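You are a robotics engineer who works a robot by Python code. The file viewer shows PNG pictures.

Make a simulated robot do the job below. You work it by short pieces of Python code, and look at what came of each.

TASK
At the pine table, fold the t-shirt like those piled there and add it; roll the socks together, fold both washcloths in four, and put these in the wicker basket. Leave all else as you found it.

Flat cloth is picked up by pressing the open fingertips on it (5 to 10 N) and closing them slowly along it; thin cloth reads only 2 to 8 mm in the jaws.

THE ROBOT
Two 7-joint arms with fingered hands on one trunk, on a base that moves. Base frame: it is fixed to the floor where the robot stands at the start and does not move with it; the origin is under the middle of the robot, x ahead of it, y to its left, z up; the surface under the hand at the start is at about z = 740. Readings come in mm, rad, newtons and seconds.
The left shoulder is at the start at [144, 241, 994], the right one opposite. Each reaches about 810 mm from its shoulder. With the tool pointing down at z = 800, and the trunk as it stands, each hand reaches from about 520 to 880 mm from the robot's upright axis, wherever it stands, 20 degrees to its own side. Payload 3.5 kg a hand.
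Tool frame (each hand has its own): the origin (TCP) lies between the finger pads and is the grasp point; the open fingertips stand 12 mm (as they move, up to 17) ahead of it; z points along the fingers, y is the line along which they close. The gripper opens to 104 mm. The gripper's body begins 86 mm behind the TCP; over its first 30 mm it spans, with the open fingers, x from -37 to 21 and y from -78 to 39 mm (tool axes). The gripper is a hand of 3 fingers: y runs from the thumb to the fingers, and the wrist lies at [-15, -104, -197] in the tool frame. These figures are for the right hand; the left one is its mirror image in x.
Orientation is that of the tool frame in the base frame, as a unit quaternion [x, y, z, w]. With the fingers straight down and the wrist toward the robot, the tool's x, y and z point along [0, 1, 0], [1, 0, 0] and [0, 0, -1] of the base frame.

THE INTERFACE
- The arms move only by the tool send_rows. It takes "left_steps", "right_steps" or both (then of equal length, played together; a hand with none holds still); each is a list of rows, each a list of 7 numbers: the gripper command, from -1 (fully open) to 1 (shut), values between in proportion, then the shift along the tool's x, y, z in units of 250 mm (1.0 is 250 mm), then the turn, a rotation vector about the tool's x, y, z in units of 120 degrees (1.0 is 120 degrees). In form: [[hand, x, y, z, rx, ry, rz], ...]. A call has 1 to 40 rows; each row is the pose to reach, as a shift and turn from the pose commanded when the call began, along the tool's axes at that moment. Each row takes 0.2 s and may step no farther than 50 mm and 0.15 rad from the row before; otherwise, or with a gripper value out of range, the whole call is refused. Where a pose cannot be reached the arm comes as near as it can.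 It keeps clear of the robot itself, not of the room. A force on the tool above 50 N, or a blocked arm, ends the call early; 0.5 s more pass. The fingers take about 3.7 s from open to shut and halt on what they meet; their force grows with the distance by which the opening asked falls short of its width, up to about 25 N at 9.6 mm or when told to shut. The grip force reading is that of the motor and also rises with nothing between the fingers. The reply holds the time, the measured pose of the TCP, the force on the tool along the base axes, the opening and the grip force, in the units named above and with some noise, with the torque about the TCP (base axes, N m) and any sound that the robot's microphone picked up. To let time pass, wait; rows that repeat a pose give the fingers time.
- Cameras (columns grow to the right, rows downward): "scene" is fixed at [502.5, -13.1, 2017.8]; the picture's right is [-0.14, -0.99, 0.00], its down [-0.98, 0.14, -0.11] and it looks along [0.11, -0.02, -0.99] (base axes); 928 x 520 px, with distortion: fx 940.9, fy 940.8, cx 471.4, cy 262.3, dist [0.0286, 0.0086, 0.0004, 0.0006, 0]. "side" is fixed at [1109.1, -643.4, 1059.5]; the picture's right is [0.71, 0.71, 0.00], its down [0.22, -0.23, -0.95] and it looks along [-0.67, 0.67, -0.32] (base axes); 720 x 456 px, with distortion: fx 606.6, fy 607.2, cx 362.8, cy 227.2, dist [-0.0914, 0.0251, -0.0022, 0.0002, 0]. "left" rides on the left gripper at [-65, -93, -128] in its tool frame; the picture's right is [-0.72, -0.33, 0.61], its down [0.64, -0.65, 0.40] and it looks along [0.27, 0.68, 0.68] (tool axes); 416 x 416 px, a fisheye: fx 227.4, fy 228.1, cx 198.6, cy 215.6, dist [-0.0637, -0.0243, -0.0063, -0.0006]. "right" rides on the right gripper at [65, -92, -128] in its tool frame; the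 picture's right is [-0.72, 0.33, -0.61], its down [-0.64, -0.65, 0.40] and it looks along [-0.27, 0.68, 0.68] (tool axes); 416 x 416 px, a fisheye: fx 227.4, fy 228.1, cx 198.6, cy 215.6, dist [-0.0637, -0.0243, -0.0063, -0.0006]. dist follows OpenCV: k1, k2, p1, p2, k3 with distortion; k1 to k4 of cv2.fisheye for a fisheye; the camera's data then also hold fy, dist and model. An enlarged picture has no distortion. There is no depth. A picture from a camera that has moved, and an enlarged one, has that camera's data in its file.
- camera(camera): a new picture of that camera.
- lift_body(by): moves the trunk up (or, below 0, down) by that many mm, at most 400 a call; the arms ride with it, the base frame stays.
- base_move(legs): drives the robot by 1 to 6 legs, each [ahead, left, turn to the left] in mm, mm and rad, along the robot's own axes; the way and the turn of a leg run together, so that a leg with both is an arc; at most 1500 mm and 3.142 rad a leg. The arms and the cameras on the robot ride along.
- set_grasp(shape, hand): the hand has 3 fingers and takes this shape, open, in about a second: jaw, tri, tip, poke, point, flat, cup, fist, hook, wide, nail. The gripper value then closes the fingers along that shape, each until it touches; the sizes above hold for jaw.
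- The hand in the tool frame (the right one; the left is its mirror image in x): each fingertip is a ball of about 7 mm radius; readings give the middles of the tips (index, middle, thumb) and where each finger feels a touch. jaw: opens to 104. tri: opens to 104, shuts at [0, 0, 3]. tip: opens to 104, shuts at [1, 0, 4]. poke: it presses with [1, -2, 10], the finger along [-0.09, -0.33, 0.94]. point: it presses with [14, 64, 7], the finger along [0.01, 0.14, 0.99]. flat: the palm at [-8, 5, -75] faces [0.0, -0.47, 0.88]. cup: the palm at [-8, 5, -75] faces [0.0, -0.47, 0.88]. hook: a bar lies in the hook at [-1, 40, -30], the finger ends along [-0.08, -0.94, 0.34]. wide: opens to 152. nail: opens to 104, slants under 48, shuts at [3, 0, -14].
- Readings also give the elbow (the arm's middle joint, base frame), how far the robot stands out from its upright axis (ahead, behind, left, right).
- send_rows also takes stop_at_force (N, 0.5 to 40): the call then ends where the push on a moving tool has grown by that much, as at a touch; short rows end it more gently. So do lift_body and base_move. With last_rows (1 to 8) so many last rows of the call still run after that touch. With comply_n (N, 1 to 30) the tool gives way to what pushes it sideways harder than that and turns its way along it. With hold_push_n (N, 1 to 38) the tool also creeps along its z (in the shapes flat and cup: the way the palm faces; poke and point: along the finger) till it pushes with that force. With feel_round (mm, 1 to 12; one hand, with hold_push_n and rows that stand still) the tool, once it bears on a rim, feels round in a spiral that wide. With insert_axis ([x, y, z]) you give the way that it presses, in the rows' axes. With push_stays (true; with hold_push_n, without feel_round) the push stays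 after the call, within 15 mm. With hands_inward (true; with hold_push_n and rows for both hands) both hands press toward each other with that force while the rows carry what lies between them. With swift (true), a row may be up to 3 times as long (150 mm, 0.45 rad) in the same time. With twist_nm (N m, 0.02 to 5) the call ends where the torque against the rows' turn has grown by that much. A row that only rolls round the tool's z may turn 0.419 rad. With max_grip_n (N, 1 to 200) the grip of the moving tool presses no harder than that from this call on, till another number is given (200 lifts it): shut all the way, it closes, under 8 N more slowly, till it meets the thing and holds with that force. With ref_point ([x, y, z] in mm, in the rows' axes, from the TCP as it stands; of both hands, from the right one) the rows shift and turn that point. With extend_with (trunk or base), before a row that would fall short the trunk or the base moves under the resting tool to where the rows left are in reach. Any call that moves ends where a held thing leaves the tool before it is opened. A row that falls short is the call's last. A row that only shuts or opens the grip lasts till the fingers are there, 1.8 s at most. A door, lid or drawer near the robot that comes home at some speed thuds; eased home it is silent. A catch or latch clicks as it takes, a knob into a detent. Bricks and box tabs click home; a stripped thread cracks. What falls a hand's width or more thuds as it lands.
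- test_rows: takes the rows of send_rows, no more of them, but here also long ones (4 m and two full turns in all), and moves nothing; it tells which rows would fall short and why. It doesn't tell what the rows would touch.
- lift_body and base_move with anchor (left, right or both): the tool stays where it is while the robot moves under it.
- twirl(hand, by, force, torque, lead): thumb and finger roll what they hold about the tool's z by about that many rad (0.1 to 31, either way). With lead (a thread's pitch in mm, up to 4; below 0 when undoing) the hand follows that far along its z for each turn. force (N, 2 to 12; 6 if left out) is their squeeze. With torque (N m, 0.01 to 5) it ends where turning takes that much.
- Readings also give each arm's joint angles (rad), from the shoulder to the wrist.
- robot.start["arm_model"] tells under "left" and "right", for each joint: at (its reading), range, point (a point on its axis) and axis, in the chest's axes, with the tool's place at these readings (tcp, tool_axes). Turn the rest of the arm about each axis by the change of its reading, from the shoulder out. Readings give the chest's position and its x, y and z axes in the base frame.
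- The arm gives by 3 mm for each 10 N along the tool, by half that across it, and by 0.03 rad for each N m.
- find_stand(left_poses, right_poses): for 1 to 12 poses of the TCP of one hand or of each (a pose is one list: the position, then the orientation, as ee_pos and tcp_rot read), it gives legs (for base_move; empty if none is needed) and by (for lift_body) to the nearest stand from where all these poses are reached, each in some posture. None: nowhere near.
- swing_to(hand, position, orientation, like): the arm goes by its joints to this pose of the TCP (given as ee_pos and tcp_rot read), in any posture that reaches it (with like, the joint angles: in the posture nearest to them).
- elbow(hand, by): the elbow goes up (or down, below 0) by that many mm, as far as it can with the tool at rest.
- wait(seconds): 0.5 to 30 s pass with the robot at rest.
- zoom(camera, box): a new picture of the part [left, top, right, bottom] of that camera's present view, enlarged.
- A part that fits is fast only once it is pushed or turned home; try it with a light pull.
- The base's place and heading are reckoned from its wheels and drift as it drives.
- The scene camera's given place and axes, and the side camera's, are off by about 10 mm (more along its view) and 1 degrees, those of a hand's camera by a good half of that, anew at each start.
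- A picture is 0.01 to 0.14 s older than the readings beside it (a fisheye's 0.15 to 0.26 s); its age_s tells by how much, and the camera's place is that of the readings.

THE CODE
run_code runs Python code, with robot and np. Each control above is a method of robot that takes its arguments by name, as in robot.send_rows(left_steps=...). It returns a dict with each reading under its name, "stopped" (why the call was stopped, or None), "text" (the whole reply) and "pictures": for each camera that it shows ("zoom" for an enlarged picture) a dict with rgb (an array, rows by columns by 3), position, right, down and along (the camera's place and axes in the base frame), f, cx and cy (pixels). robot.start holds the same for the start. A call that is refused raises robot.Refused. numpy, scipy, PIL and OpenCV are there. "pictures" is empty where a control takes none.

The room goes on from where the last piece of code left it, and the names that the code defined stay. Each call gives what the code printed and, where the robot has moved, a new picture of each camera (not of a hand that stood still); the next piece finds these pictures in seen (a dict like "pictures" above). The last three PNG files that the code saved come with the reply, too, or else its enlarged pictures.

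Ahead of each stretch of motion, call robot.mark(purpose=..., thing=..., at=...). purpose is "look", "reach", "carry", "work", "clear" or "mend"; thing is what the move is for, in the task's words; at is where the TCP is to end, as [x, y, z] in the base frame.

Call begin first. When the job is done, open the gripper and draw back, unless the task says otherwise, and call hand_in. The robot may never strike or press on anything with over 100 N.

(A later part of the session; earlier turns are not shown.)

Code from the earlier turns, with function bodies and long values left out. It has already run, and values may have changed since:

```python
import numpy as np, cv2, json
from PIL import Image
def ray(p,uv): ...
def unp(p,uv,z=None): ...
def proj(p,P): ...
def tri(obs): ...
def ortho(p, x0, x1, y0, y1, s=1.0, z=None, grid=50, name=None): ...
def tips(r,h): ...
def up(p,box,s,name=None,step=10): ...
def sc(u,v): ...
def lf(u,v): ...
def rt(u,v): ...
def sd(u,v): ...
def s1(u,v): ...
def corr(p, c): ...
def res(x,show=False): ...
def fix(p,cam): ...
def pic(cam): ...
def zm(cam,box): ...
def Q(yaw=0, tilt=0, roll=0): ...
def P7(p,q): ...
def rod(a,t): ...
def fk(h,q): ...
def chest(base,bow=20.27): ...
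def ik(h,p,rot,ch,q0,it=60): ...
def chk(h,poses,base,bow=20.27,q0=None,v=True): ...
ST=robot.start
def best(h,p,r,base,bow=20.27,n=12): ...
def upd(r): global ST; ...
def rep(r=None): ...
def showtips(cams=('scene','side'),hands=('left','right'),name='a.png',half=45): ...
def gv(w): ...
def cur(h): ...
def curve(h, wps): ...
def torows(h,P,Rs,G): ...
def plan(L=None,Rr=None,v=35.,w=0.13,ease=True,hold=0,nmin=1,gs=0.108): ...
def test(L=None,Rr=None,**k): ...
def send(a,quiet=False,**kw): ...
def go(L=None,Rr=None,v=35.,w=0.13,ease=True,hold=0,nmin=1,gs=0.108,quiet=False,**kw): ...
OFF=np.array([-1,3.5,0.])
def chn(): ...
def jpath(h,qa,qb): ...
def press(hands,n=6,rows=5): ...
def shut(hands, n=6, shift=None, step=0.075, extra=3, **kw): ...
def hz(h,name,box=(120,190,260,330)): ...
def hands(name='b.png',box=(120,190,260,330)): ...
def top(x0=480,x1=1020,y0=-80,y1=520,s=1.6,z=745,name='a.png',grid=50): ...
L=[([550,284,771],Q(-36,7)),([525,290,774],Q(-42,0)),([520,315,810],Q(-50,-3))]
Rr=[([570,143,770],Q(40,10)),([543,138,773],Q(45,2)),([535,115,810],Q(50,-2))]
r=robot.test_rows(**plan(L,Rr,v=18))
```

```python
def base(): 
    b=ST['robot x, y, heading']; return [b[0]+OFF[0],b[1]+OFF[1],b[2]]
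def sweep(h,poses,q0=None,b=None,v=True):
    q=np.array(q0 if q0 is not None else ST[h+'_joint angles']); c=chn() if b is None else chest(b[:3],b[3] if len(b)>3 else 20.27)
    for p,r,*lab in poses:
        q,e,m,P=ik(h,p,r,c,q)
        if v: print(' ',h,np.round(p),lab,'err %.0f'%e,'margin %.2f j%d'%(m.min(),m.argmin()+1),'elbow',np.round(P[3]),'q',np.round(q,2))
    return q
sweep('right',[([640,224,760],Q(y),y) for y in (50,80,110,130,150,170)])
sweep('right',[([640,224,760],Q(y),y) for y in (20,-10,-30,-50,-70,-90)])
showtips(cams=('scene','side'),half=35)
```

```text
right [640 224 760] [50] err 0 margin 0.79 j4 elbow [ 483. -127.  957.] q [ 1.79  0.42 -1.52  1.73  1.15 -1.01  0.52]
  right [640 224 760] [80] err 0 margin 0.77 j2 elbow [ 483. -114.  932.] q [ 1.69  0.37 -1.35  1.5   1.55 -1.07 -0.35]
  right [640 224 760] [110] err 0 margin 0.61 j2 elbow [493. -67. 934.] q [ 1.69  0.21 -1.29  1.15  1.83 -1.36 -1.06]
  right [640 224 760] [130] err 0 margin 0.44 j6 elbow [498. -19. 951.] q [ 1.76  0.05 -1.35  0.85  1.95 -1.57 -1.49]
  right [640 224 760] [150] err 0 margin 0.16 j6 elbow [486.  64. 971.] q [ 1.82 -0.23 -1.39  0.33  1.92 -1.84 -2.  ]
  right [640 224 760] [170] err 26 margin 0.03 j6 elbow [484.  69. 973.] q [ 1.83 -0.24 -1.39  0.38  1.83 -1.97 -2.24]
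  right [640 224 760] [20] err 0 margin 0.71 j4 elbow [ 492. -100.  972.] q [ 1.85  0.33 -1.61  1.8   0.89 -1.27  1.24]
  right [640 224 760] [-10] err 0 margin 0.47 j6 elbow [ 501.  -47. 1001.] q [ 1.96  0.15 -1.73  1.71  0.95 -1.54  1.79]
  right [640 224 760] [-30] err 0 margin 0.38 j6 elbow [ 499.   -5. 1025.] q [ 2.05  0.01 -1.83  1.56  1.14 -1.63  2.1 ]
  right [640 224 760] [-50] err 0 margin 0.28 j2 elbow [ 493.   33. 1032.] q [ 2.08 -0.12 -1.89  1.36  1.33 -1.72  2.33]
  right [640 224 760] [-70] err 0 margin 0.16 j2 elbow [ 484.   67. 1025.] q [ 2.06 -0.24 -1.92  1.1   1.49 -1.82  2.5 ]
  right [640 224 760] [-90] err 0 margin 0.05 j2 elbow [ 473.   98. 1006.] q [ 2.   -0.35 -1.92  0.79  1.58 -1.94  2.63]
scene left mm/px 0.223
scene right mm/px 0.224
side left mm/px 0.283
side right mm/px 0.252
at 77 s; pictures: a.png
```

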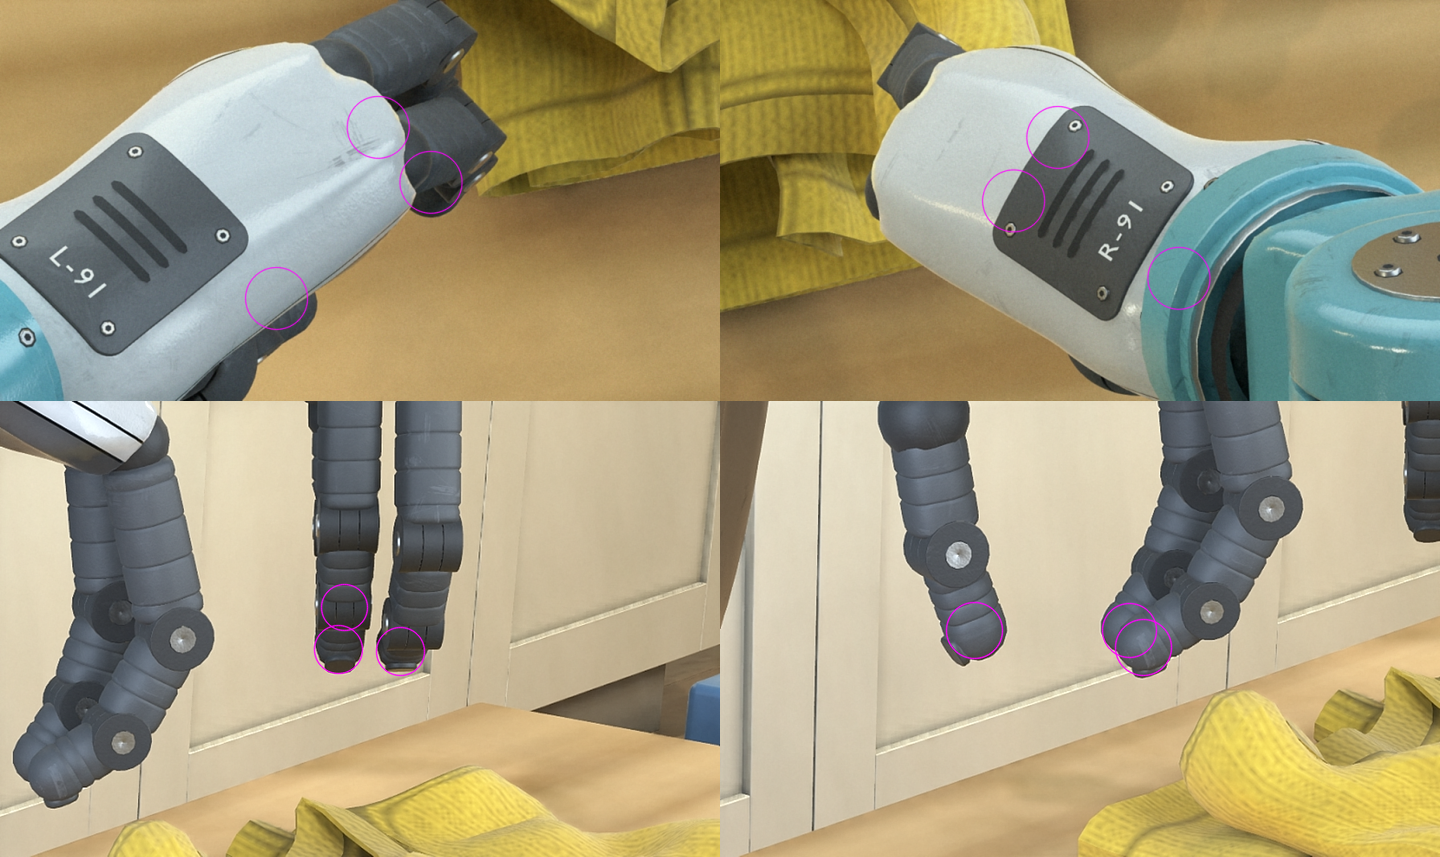

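```python
robot.mark(purpose='reach',thing='folded t-shirt',at=[650,222,772])
L=[([545,390,835],Q(-40,0),gv(40)),([580,440,835],Q(-30,0),gv(44)),([590,450,830],Q(-25,0),gv(44))]
Rr=[([590,165,835],Q(85,0),gv(65)),([645,218,815],Q(125,1),gv(100)),([650,222,772],Q(130,1),-1)]
r=robot.test_rows(**plan(L,Rr)); print(r['text'])
if 'every row' in r['text']:
    go(L,Rr)
    press(['right'],n=5,rows=7)
top(480,820,60,380,3)
Image.fromarray(robot.zoom(camera='side',box=[420,130,660,282])['pictures']['zoom']['rgb']).save('c.png')
```

```text
every row is in reach
left fingertips at the last pose, as now bent (base frame): [[606.0, 433.0, 826.0], [613.0, 448.0, 826.0], [572.0, 455.0, 827.0]]
right fingertips at the last pose, as now bent (base frame): [[633.0, 230.0, 768.0], [646.0, 241.0, 768.0], [664.0, 202.0, 768.0]]
t 80.5 stopped None base [58.6, 208.9, -0.003] chest [182.2, 207.5, 1000.3]
  left [590.7, 446.7, 830.0] w 43.0 gf 0.1 F [0.0, -0.1, 0.5] q [ 2.13  1.23 -1.67  2.23  1.3  -1.07  0.66] elb [328.0, 722.0, 1016.0]
  right [650.4, 218.0, 771.0] w 95.8 gf 0.0 F [0.0, -0.5, -0.2] q [ 1.85  0.03 -1.51  0.74  2.14 -1.55 -1.57] elb [502.0, -14.0, 973.0]
  >> left joints allow a turn about the tool's z of: [3.491, -2.618] | right joints allow a turn about the tool's z of: [3.84, -0.175]
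t 82.6 stopped None base [58.6, 208.9, -0.003] chest [181.9, 207.5, 1000.4]
  left [590.8, 446.6, 830.4] w 43.0 gf 0.1 F [-0.1, -0.2, 0.6] q [ 2.13  1.23 -1.67  2.23  1.3  -1.07  0.66] elb [328.0, 722.0, 1016.0]
  right [650.3, 217.9, 759.4] w 95.5 gf 0.1 F [-0.1, -0.3, 2.7] q [ 1.83  0.03 -1.51  0.74  2.13 -1.54 -1.58] elb [501.0, -14.0, 967.0]
  >> right joints allow a turn about the tool's z of: [3.84, -0.175]
at 84 s; pictures: scene, right, left, side, a.png, c.png
```

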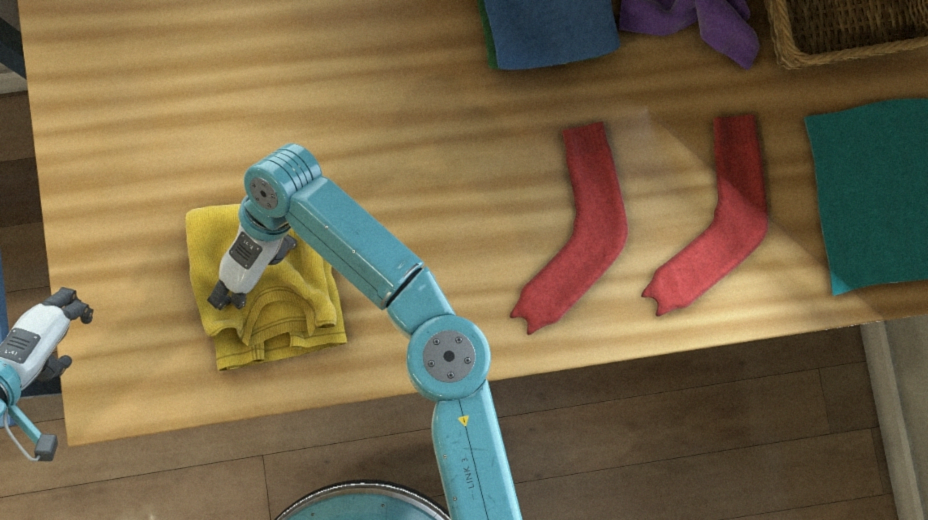

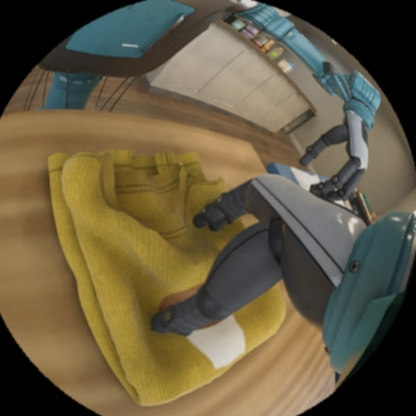

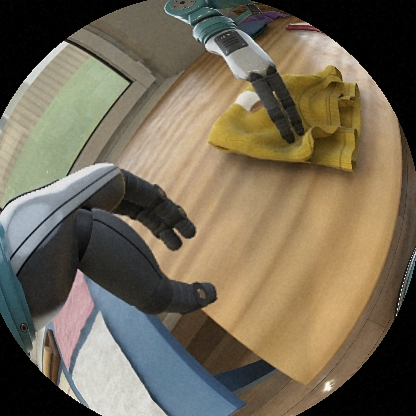

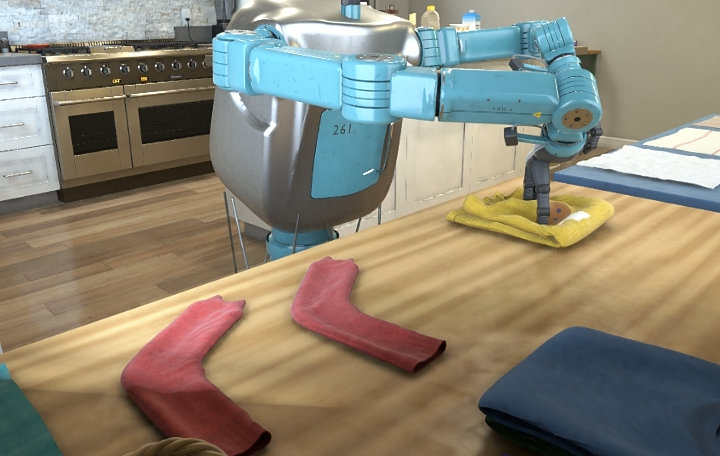

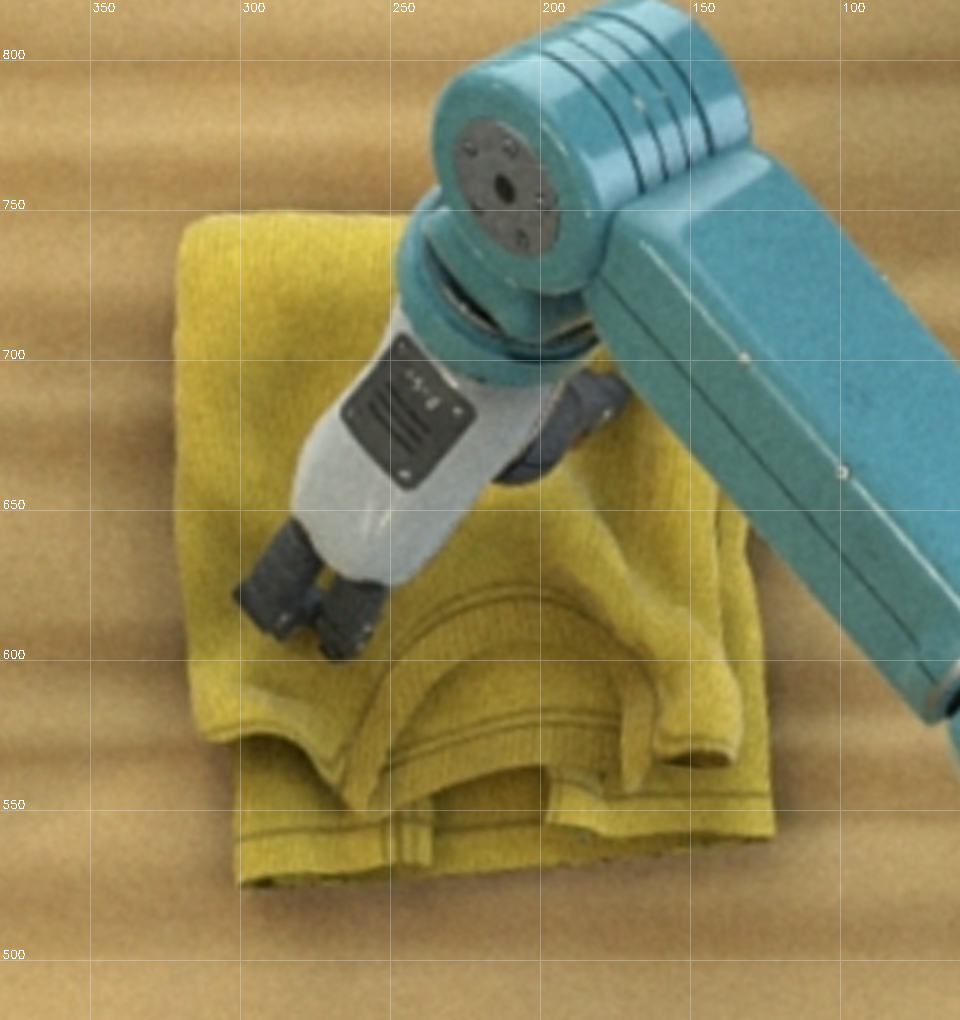

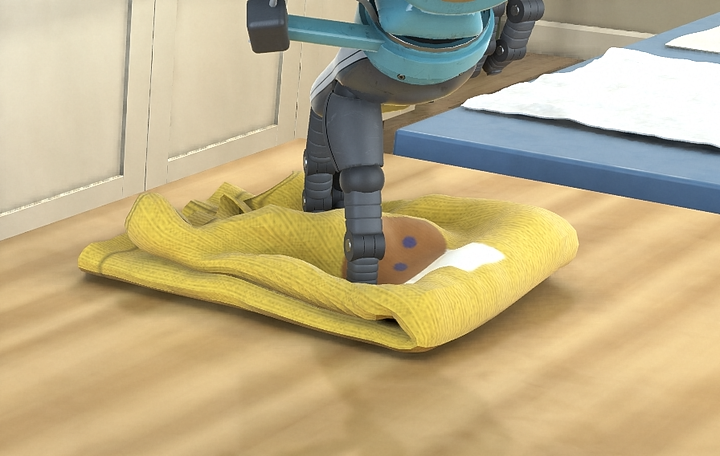

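```python
robot.mark(purpose='work',thing='folded t-shirt (turn it like the pile)',at=[690,195,759])
go(Rr=[([664,212,758],Q(60,1))],w=0.1,hold_push_n=4)
top(480,860,30,410,2.5)
```

```text
t 88.6 stopped None base [58.6, 208.9, -0.003] chest [181.8, 207.5, 1000.4]
  left [590.6, 446.6, 830.6] w 43.0 gf 0.0 F [0.0, -0.2, 0.6] q [ 2.13  1.23 -1.67  2.23  1.3  -1.07  0.66] elb [328.0, 722.0, 1016.0]
  right [664.6, 210.2, 759.5] w 90.1 gf 0.0 F [-0.6, 0.4, 4.2] q [ 1.94  0.42 -1.72  1.58  1.49 -0.77  0.14] elb [486.0, -132.0, 993.0]
  >> right joints allow a turn about the tool's z of: [2.618, -1.222]
at 89 s; pictures: scene, right, side, a.png
```

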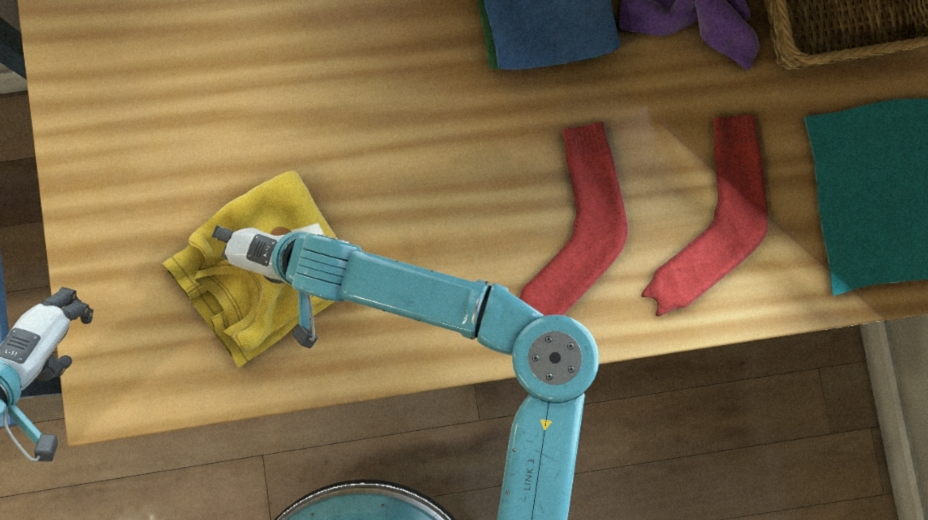

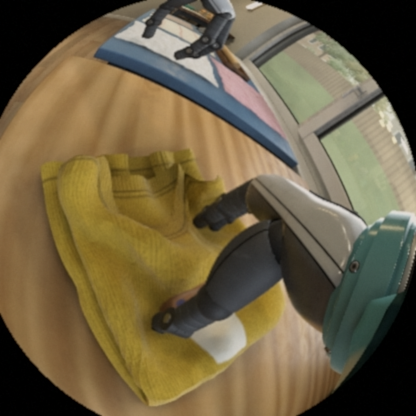

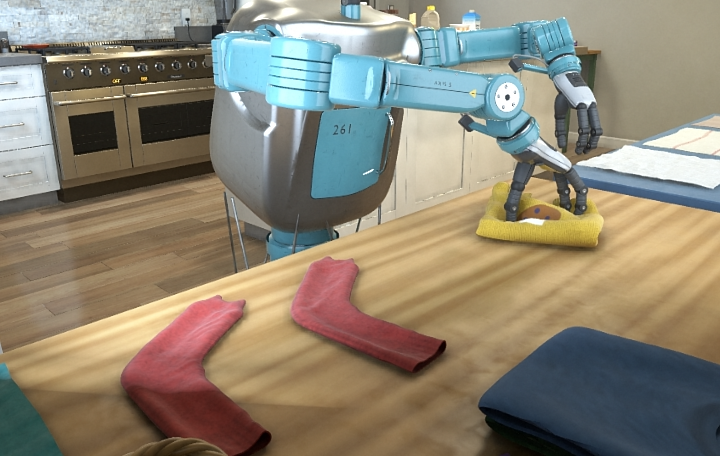

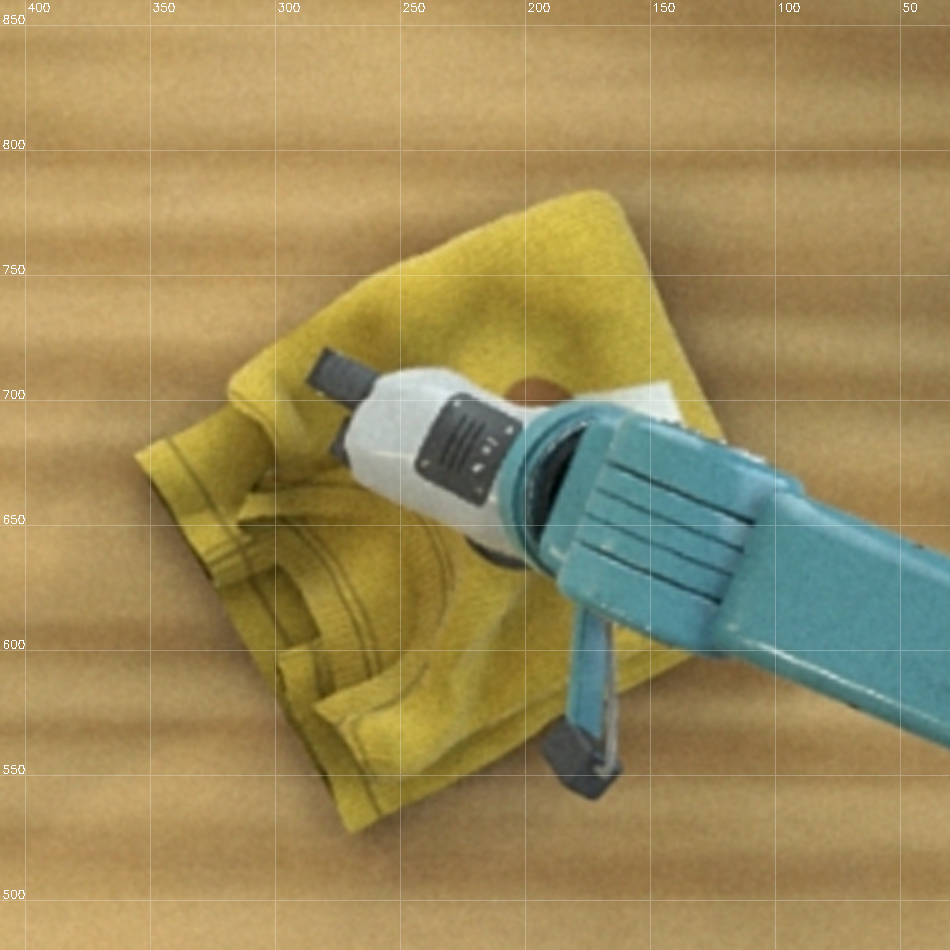

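```python
Rr=[([690,185,758],Q(-58,1))]
r=robot.test_rows(**plan(None,Rr,w=0.11)); print(r['text'])
if 'every row' in r['text']: go(None,Rr,w=0.11,hold_push_n=4)
top(480,860,30,410,2.5)
```

```text
every row is in reach
right fingertips at the last pose, as now bent (base frame): [[721.0, 141.0, 751.0], [712.0, 124.0, 752.0], [663.0, 229.0, 753.0]]
t 97.4 stopped None base [58.6, 208.9, -0.003] chest [181.8, 207.6, 1000.4]
  left [590.6, 446.7, 830.6] w 43.0 gf 0.0 F [0.0, -0.2, 0.5] q [ 2.13  1.23 -1.67  2.23  1.3  -1.07  0.66] elb [328.0, 722.0, 1016.0]
  right [691.2, 180.2, 758.9] w 88.8 gf 0.2 F [-0.4, 0.9, 4.5] q [ 1.85 -0.07 -1.6   1.15  0.97 -1.92  2.15] elb [498.0, 14.0, 970.0]
  >> right joints allow a turn about the tool's z of: [0.524, -3.142]
at 98 s; pictures: scene, right, side, a.png
```

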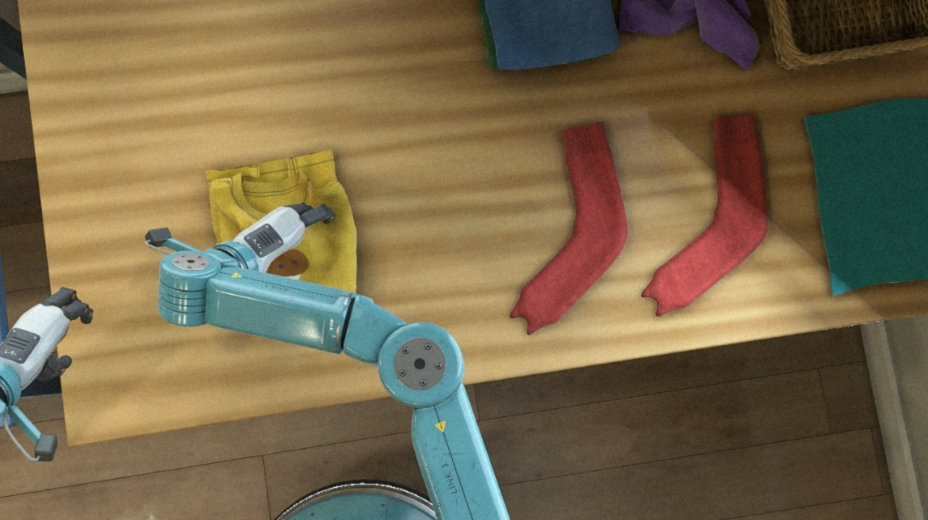

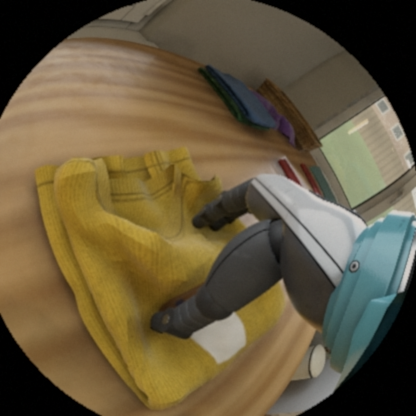

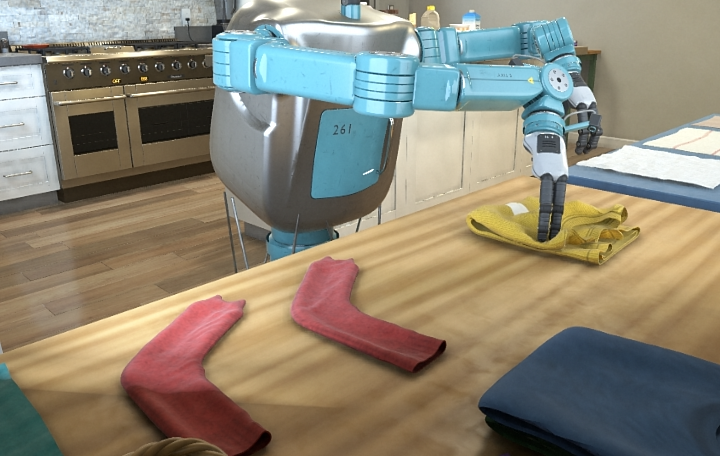

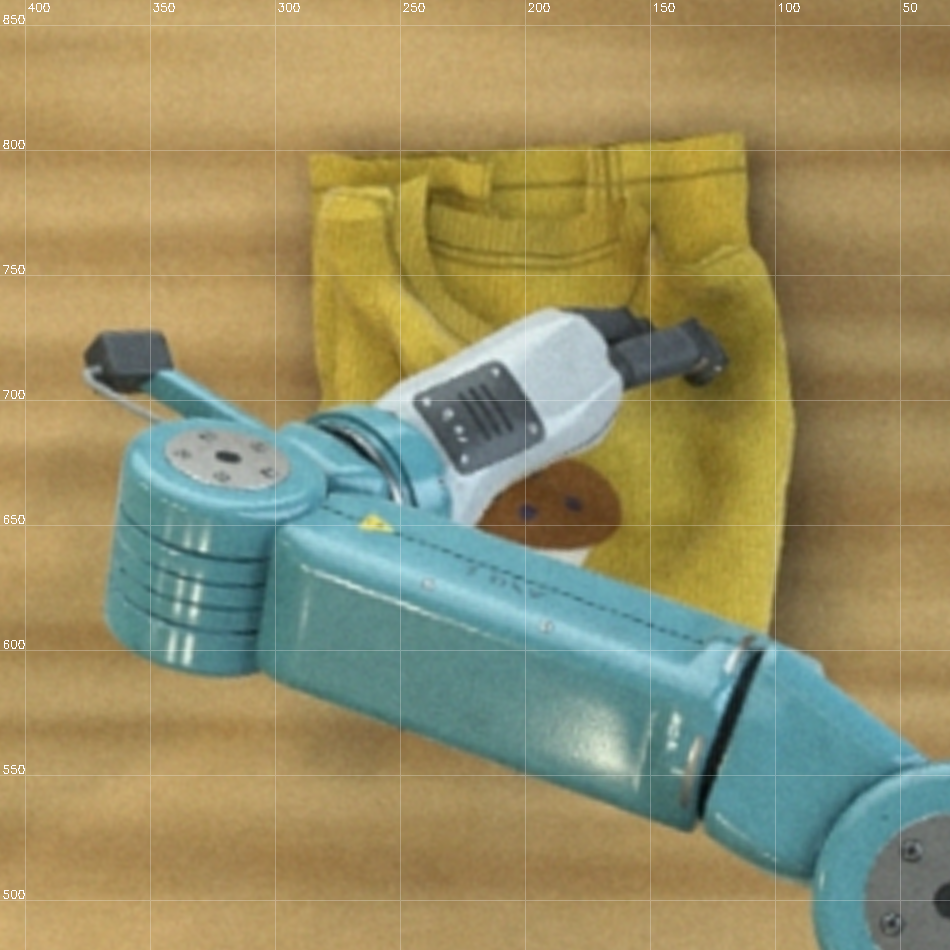

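```python
rep()
L=[([590,440,832],Q(-25,0)),([590,400,830],Q(-24,0)),([592,330,820],Q(-22,0)),([596,262,795],Q(-20,1),gv(42))]
Rr=[([690,180,805],Q(-54,1)),([655,140,835],Q(-25,1),gv(80)),([615,118,825],Q(8,1),gv(55)),([600,124,795],Q(20,1),gv(42))]
r=robot.test_rows(**plan(L,Rr)); print(r['text'])
if 'every row' in r['text']:
    robot.mark(purpose='reach',thing='folded t-shirt, fold end',at=[600,124,795])
    go(L,Rr)
top(500,860,30,370,2.8);hands(box=(90,120,330,360))
Image.fromarray(robot.zoom(camera='side',box=[430,140,670,292])['pictures']['zoom']['rgb']).save('c.png')
```

```text
t 97.4 stopped None base [58.6, 208.9, -0.003] chest [181.8, 207.6, 1000.4]
  left [590.6, 446.7, 830.6] w 43.0 gf 0.0 F [0.0, -0.2, 0.5] q [ 2.13  1.23 -1.67  2.23  1.3  -1.07  0.66] elb [328.0, 722.0, 1016.0]
  right [691.2, 180.2, 758.9] w 88.8 gf 0.2 F [-0.4, 0.9, 4.5] q [ 1.85 -0.07 -1.6   1.15  0.97 -1.92  2.15] elb [498.0, 14.0, 970.0]
every row is in reach
left fingertips at the last pose, as now bent (base frame): [[622.0, 243.0, 791.0], [627.0, 259.0, 791.0], [570.0, 268.0, 791.0]]
right fingertips at the last pose, as now bent (base frame): [[645.0, 143.0, 789.0], [660.0, 130.0, 790.0], [547.0, 103.0, 792.0]]
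t 106.2 stopped None base [58.6, 208.9, -0.003] chest [182.1, 207.6, 1000.4]
  left [597.2, 258.3, 793.9] w 43.0 gf 0.0 F [0.2, -0.3, 0.3] q [ 2.04  0.56 -1.71  2.13  0.97 -1.26  1.35] elb [471.0, 585.0, 1021.0]
  right [601.0, 120.8, 793.2] w 42.4 gf 0.1 F [-0.2, -0.2, -0.3] q [ 2.    0.69 -1.67  2.17  0.96 -1.24  1.26] elb [449.0, -205.0, 1009.0]
  >> left joints allow a turn about the tool's z of: [3.84, -2.443] | right joints allow a turn about the tool's z of: [2.443, -3.665]
at 106 s; pictures: scene, right, left, side, a.png, b.png, c.png
```

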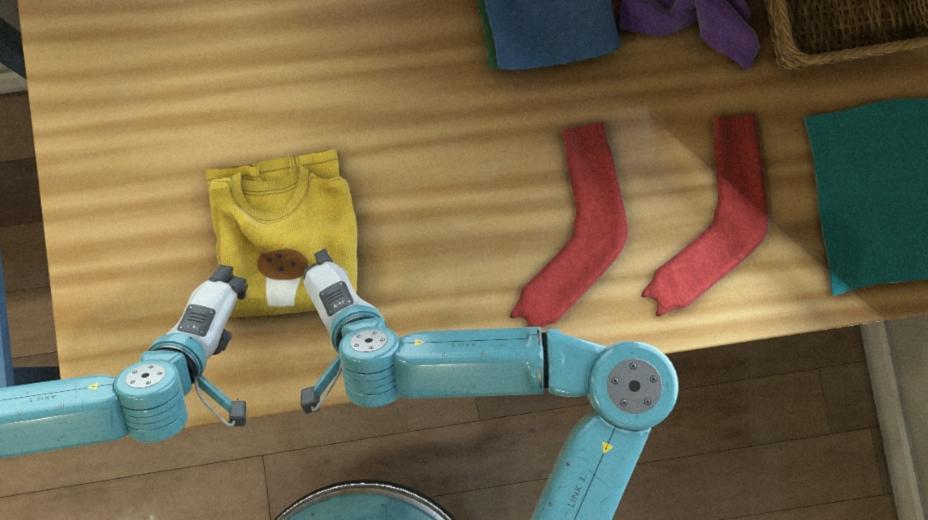

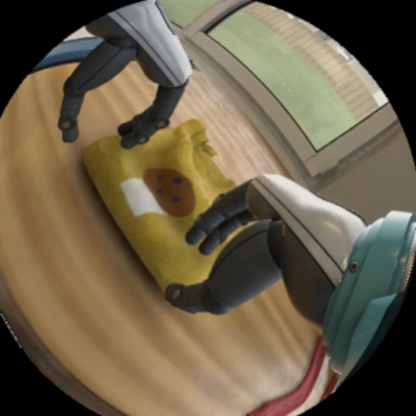

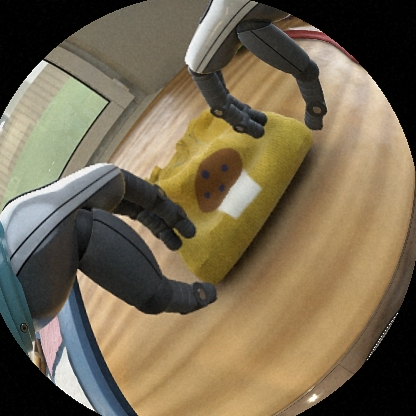

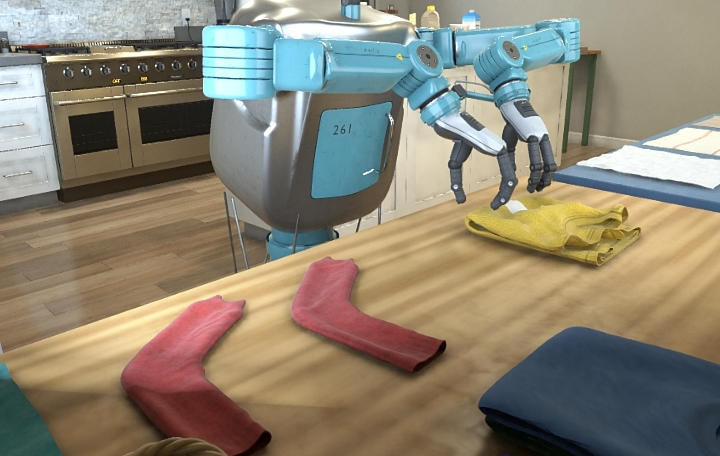

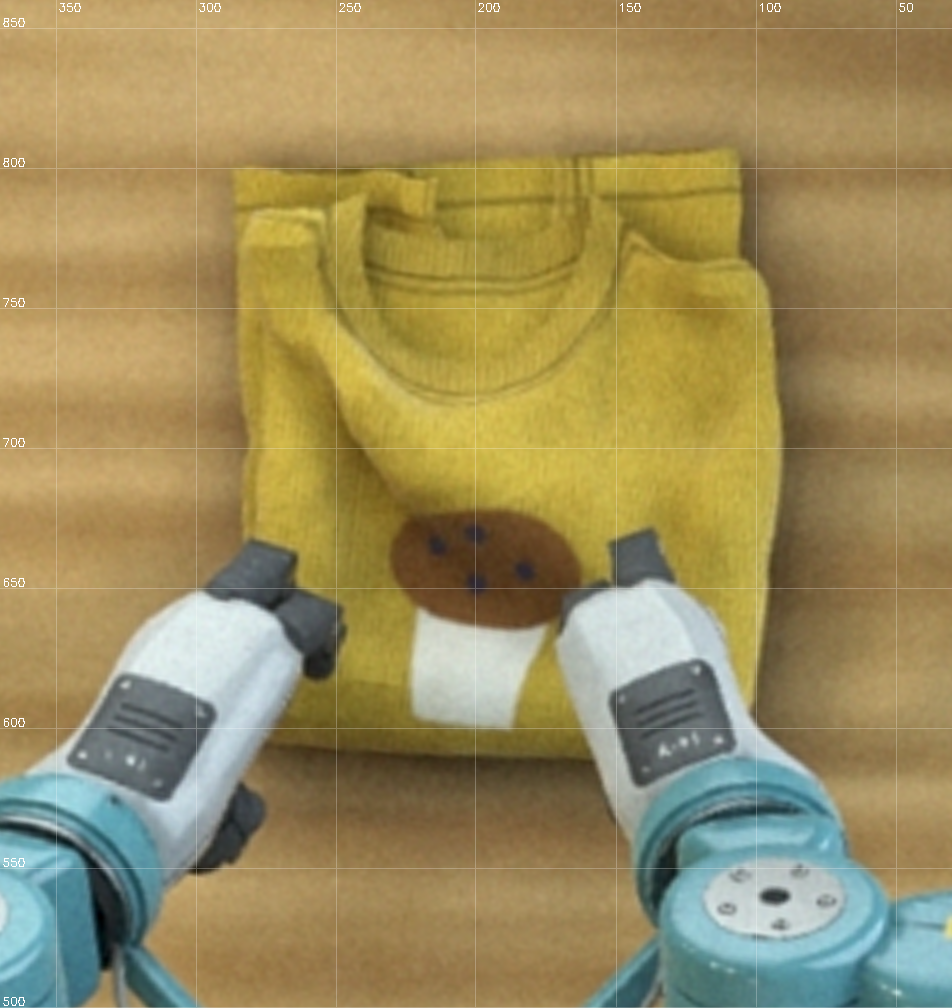

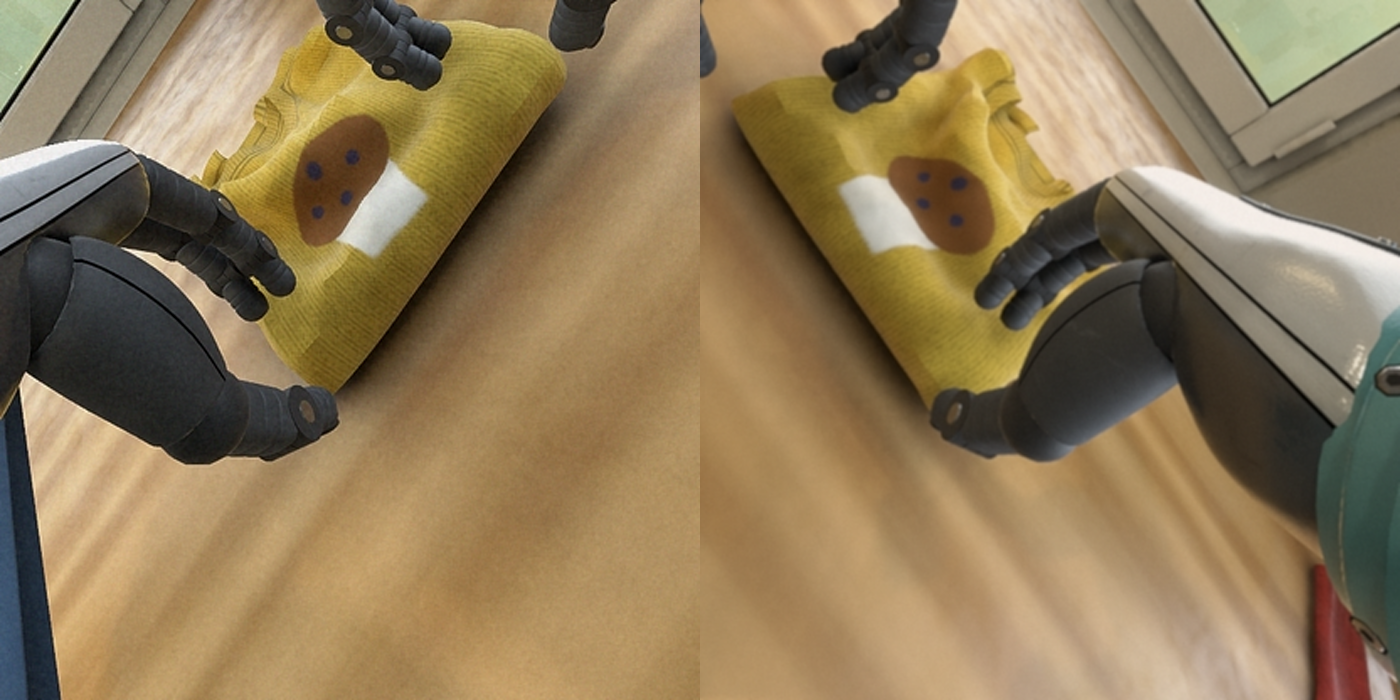

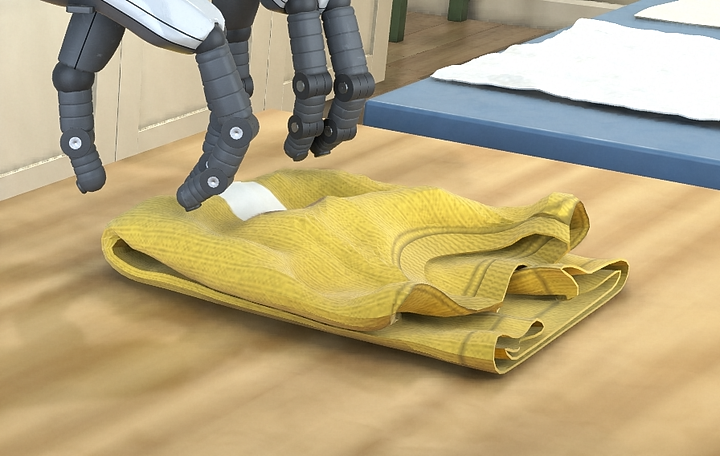

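```python
robot.mark(purpose='reach',thing='folded t-shirt, fold end',at=[597,128,757])
go(L=[([604,252,762],Q(-18,7))],Rr=[([598,128,762],Q(18,7))],v=18,quiet=True)
press(['left','right'],n=5,rows=5)
print(tips(ST,'left')+OFF,tips(ST,'right')+OFF)
shut(['left','right'],n=5,shift={'left':18,'right':18},extra=5)
top(500,860,30,370,2.8);hands(box=(120,160,300,340))
Image.fromarray(robot.zoom(camera='side',box=[430,140,670,292])['pictures']['zoom']['rgb']).save('c.png')
```

```text
t 109.2 stopped None base [58.6, 208.9, -0.003] chest [181.5, 207.5, 1000.9]
  left [606.0, 248.2, 756.3] w 43.3 gf 0.1 F [0.0, 0.4, 2.6] q [ 1.94  0.54 -1.79  2.15  0.68 -1.25  1.51] elb [475.0, 578.0, 991.0]
  right [599.6, 124.4, 756.8] w 42.4 gf 0.1 F [-0.2, -0.3, 2.5] q [ 1.9   0.69 -1.76  2.23  0.67 -1.24  1.43] elb [450.0, -203.0, 984.0]
  >> left joints allow a turn about the tool's z of: [0.873, -1.745] | right joints allow a turn about the tool's z of: [1.745, -0.873]
[[629.686 237.2   756.025]
 [635.778 253.305 756.111]
 [576.467 260.569 749.516]] [[623.718 142.327 755.7  ]
 [628.781 126.832 755.358]
 [571.718 118.445 750.006]]
t 113.0 stopped None base [58.6, 208.9, -0.003] chest [181.2, 207.7, 1001.0]
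  left [623.5, 242.2, 757.2] w 5.2 gf 24.9 F [-0.4, 0.2, 4.8] q [ 1.93  0.52 -1.77  2.08  0.7  -1.22  1.47] elb [478.0, 571.0, 991.1]
  right [616.2, 131.1, 757.1] w 9.2 gf 25.1 F [-1.6, 1.3, 4.5] q [ 1.9   0.66 -1.74  2.16  0.69 -1.21  1.4 ] elb [455.0, -196.0, 983.0]
  >> left joints allow a turn about the tool's z of: [0.873, -1.92] | right joints allow a turn about the tool's z of: [1.92, -0.873]
at 113 s; pictures: scene, right, left, side, a.png, b.png, c.png
```

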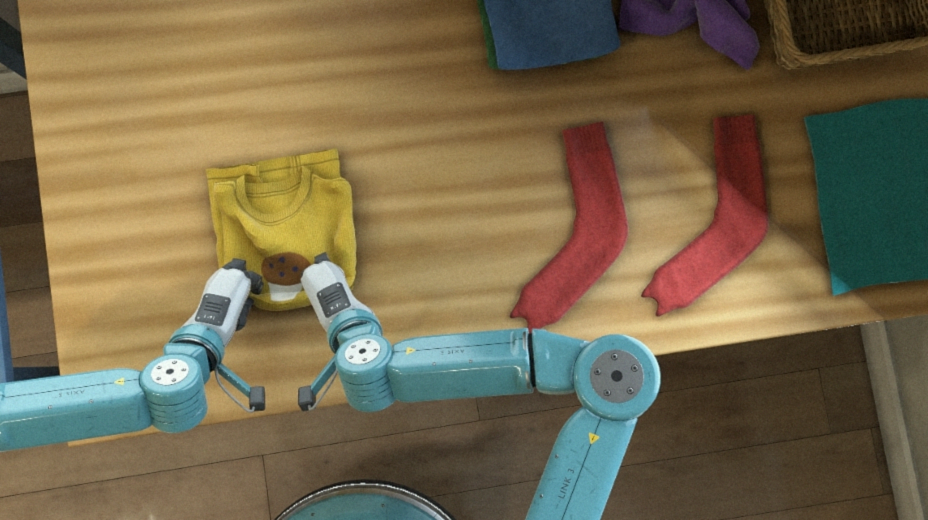

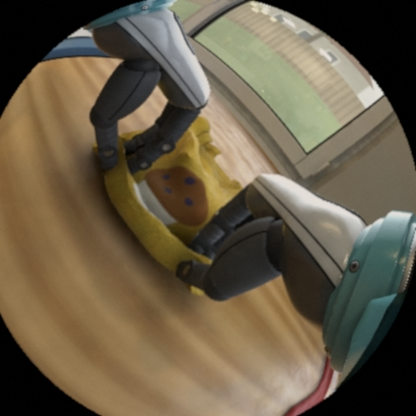

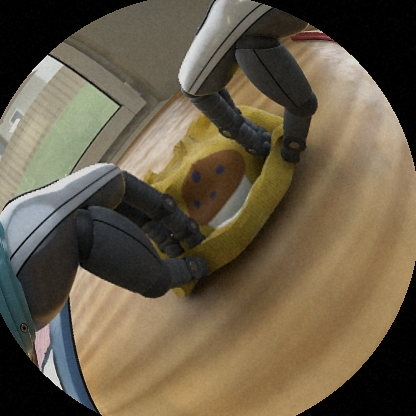

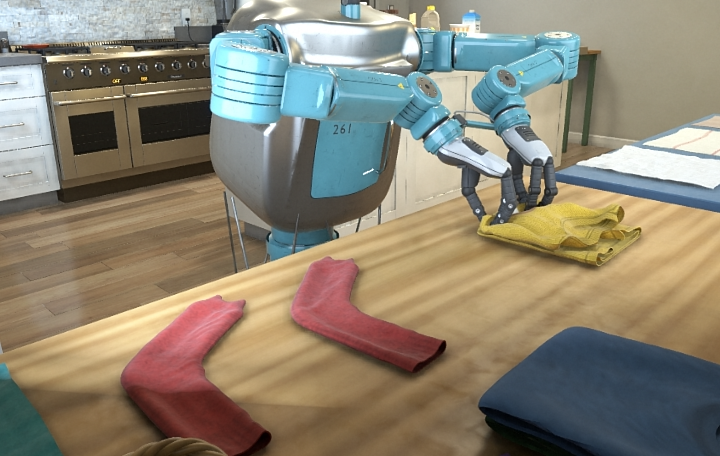

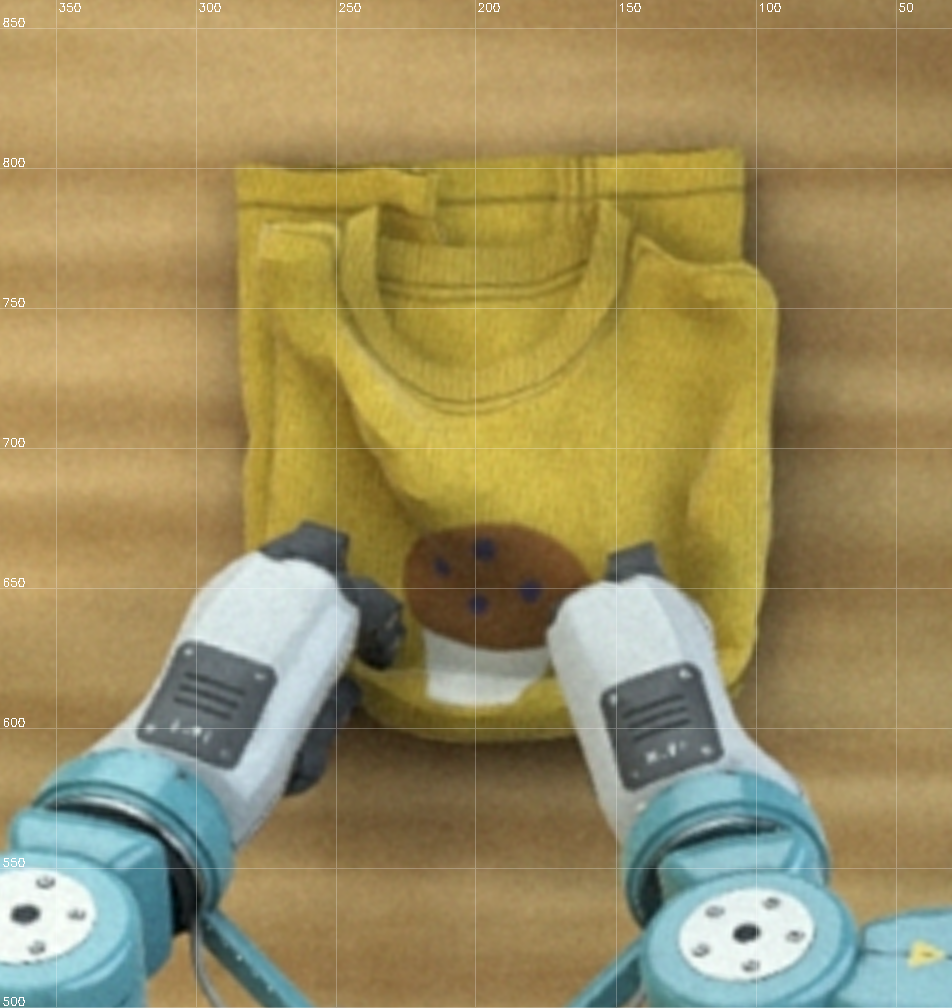

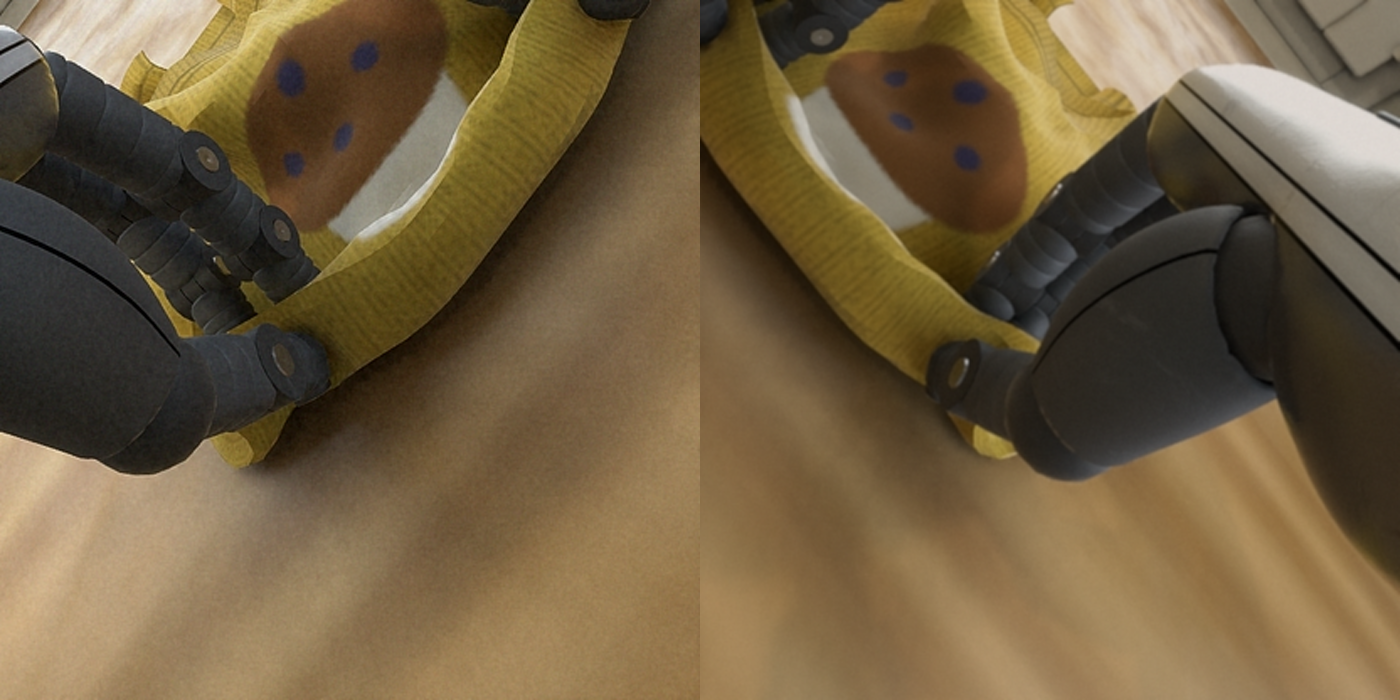

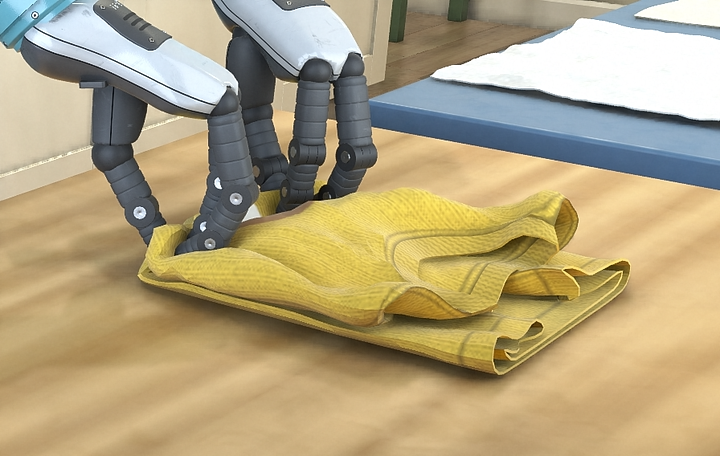

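```python
robot.mark(purpose='carry',thing='folded t-shirt',at=[915,-270,790])
go(L=[([628,249,785],Q(-18,10)),([645,251,825],Q(-18,16))],Rr=[([621,131,785],Q(18,10)),([638,129,825],Q(18,16))],v=20)
top(500,860,30,370,2.8);hands(box=(120,160,330,370))
Image.fromarray(robot.zoom(camera='side',box=[430,120,670,272])['pictures']['zoom']['rgb']).save('c.png')
```

```text
t 115.0 stopped None base [58.6, 208.9, -0.003] chest [181.9, 207.5, 1001.1]
  left [646.2, 247.6, 822.3] w 4.2 gf 24.6 F [0.2, -0.6, -0.2] q [ 2.02  0.56 -1.71  2.12  0.67 -1.25  1.47] elb [470.9, 584.0, 1017.0]
  right [639.9, 124.3, 822.6] w 8.6 gf 24.7 F [-0.6, 1.3, -1.4] q [ 1.98  0.72 -1.67  2.21  0.67 -1.21  1.39] elb [444.0, -211.0, 1006.0]
  >> left joints allow a turn about the tool's z of: [0.873, -1.92] | right joints allow a turn about the tool's z of: [1.745, -0.873]
at 115 s; pictures: scene, right, left, side, a.png, b.png, c.png
```

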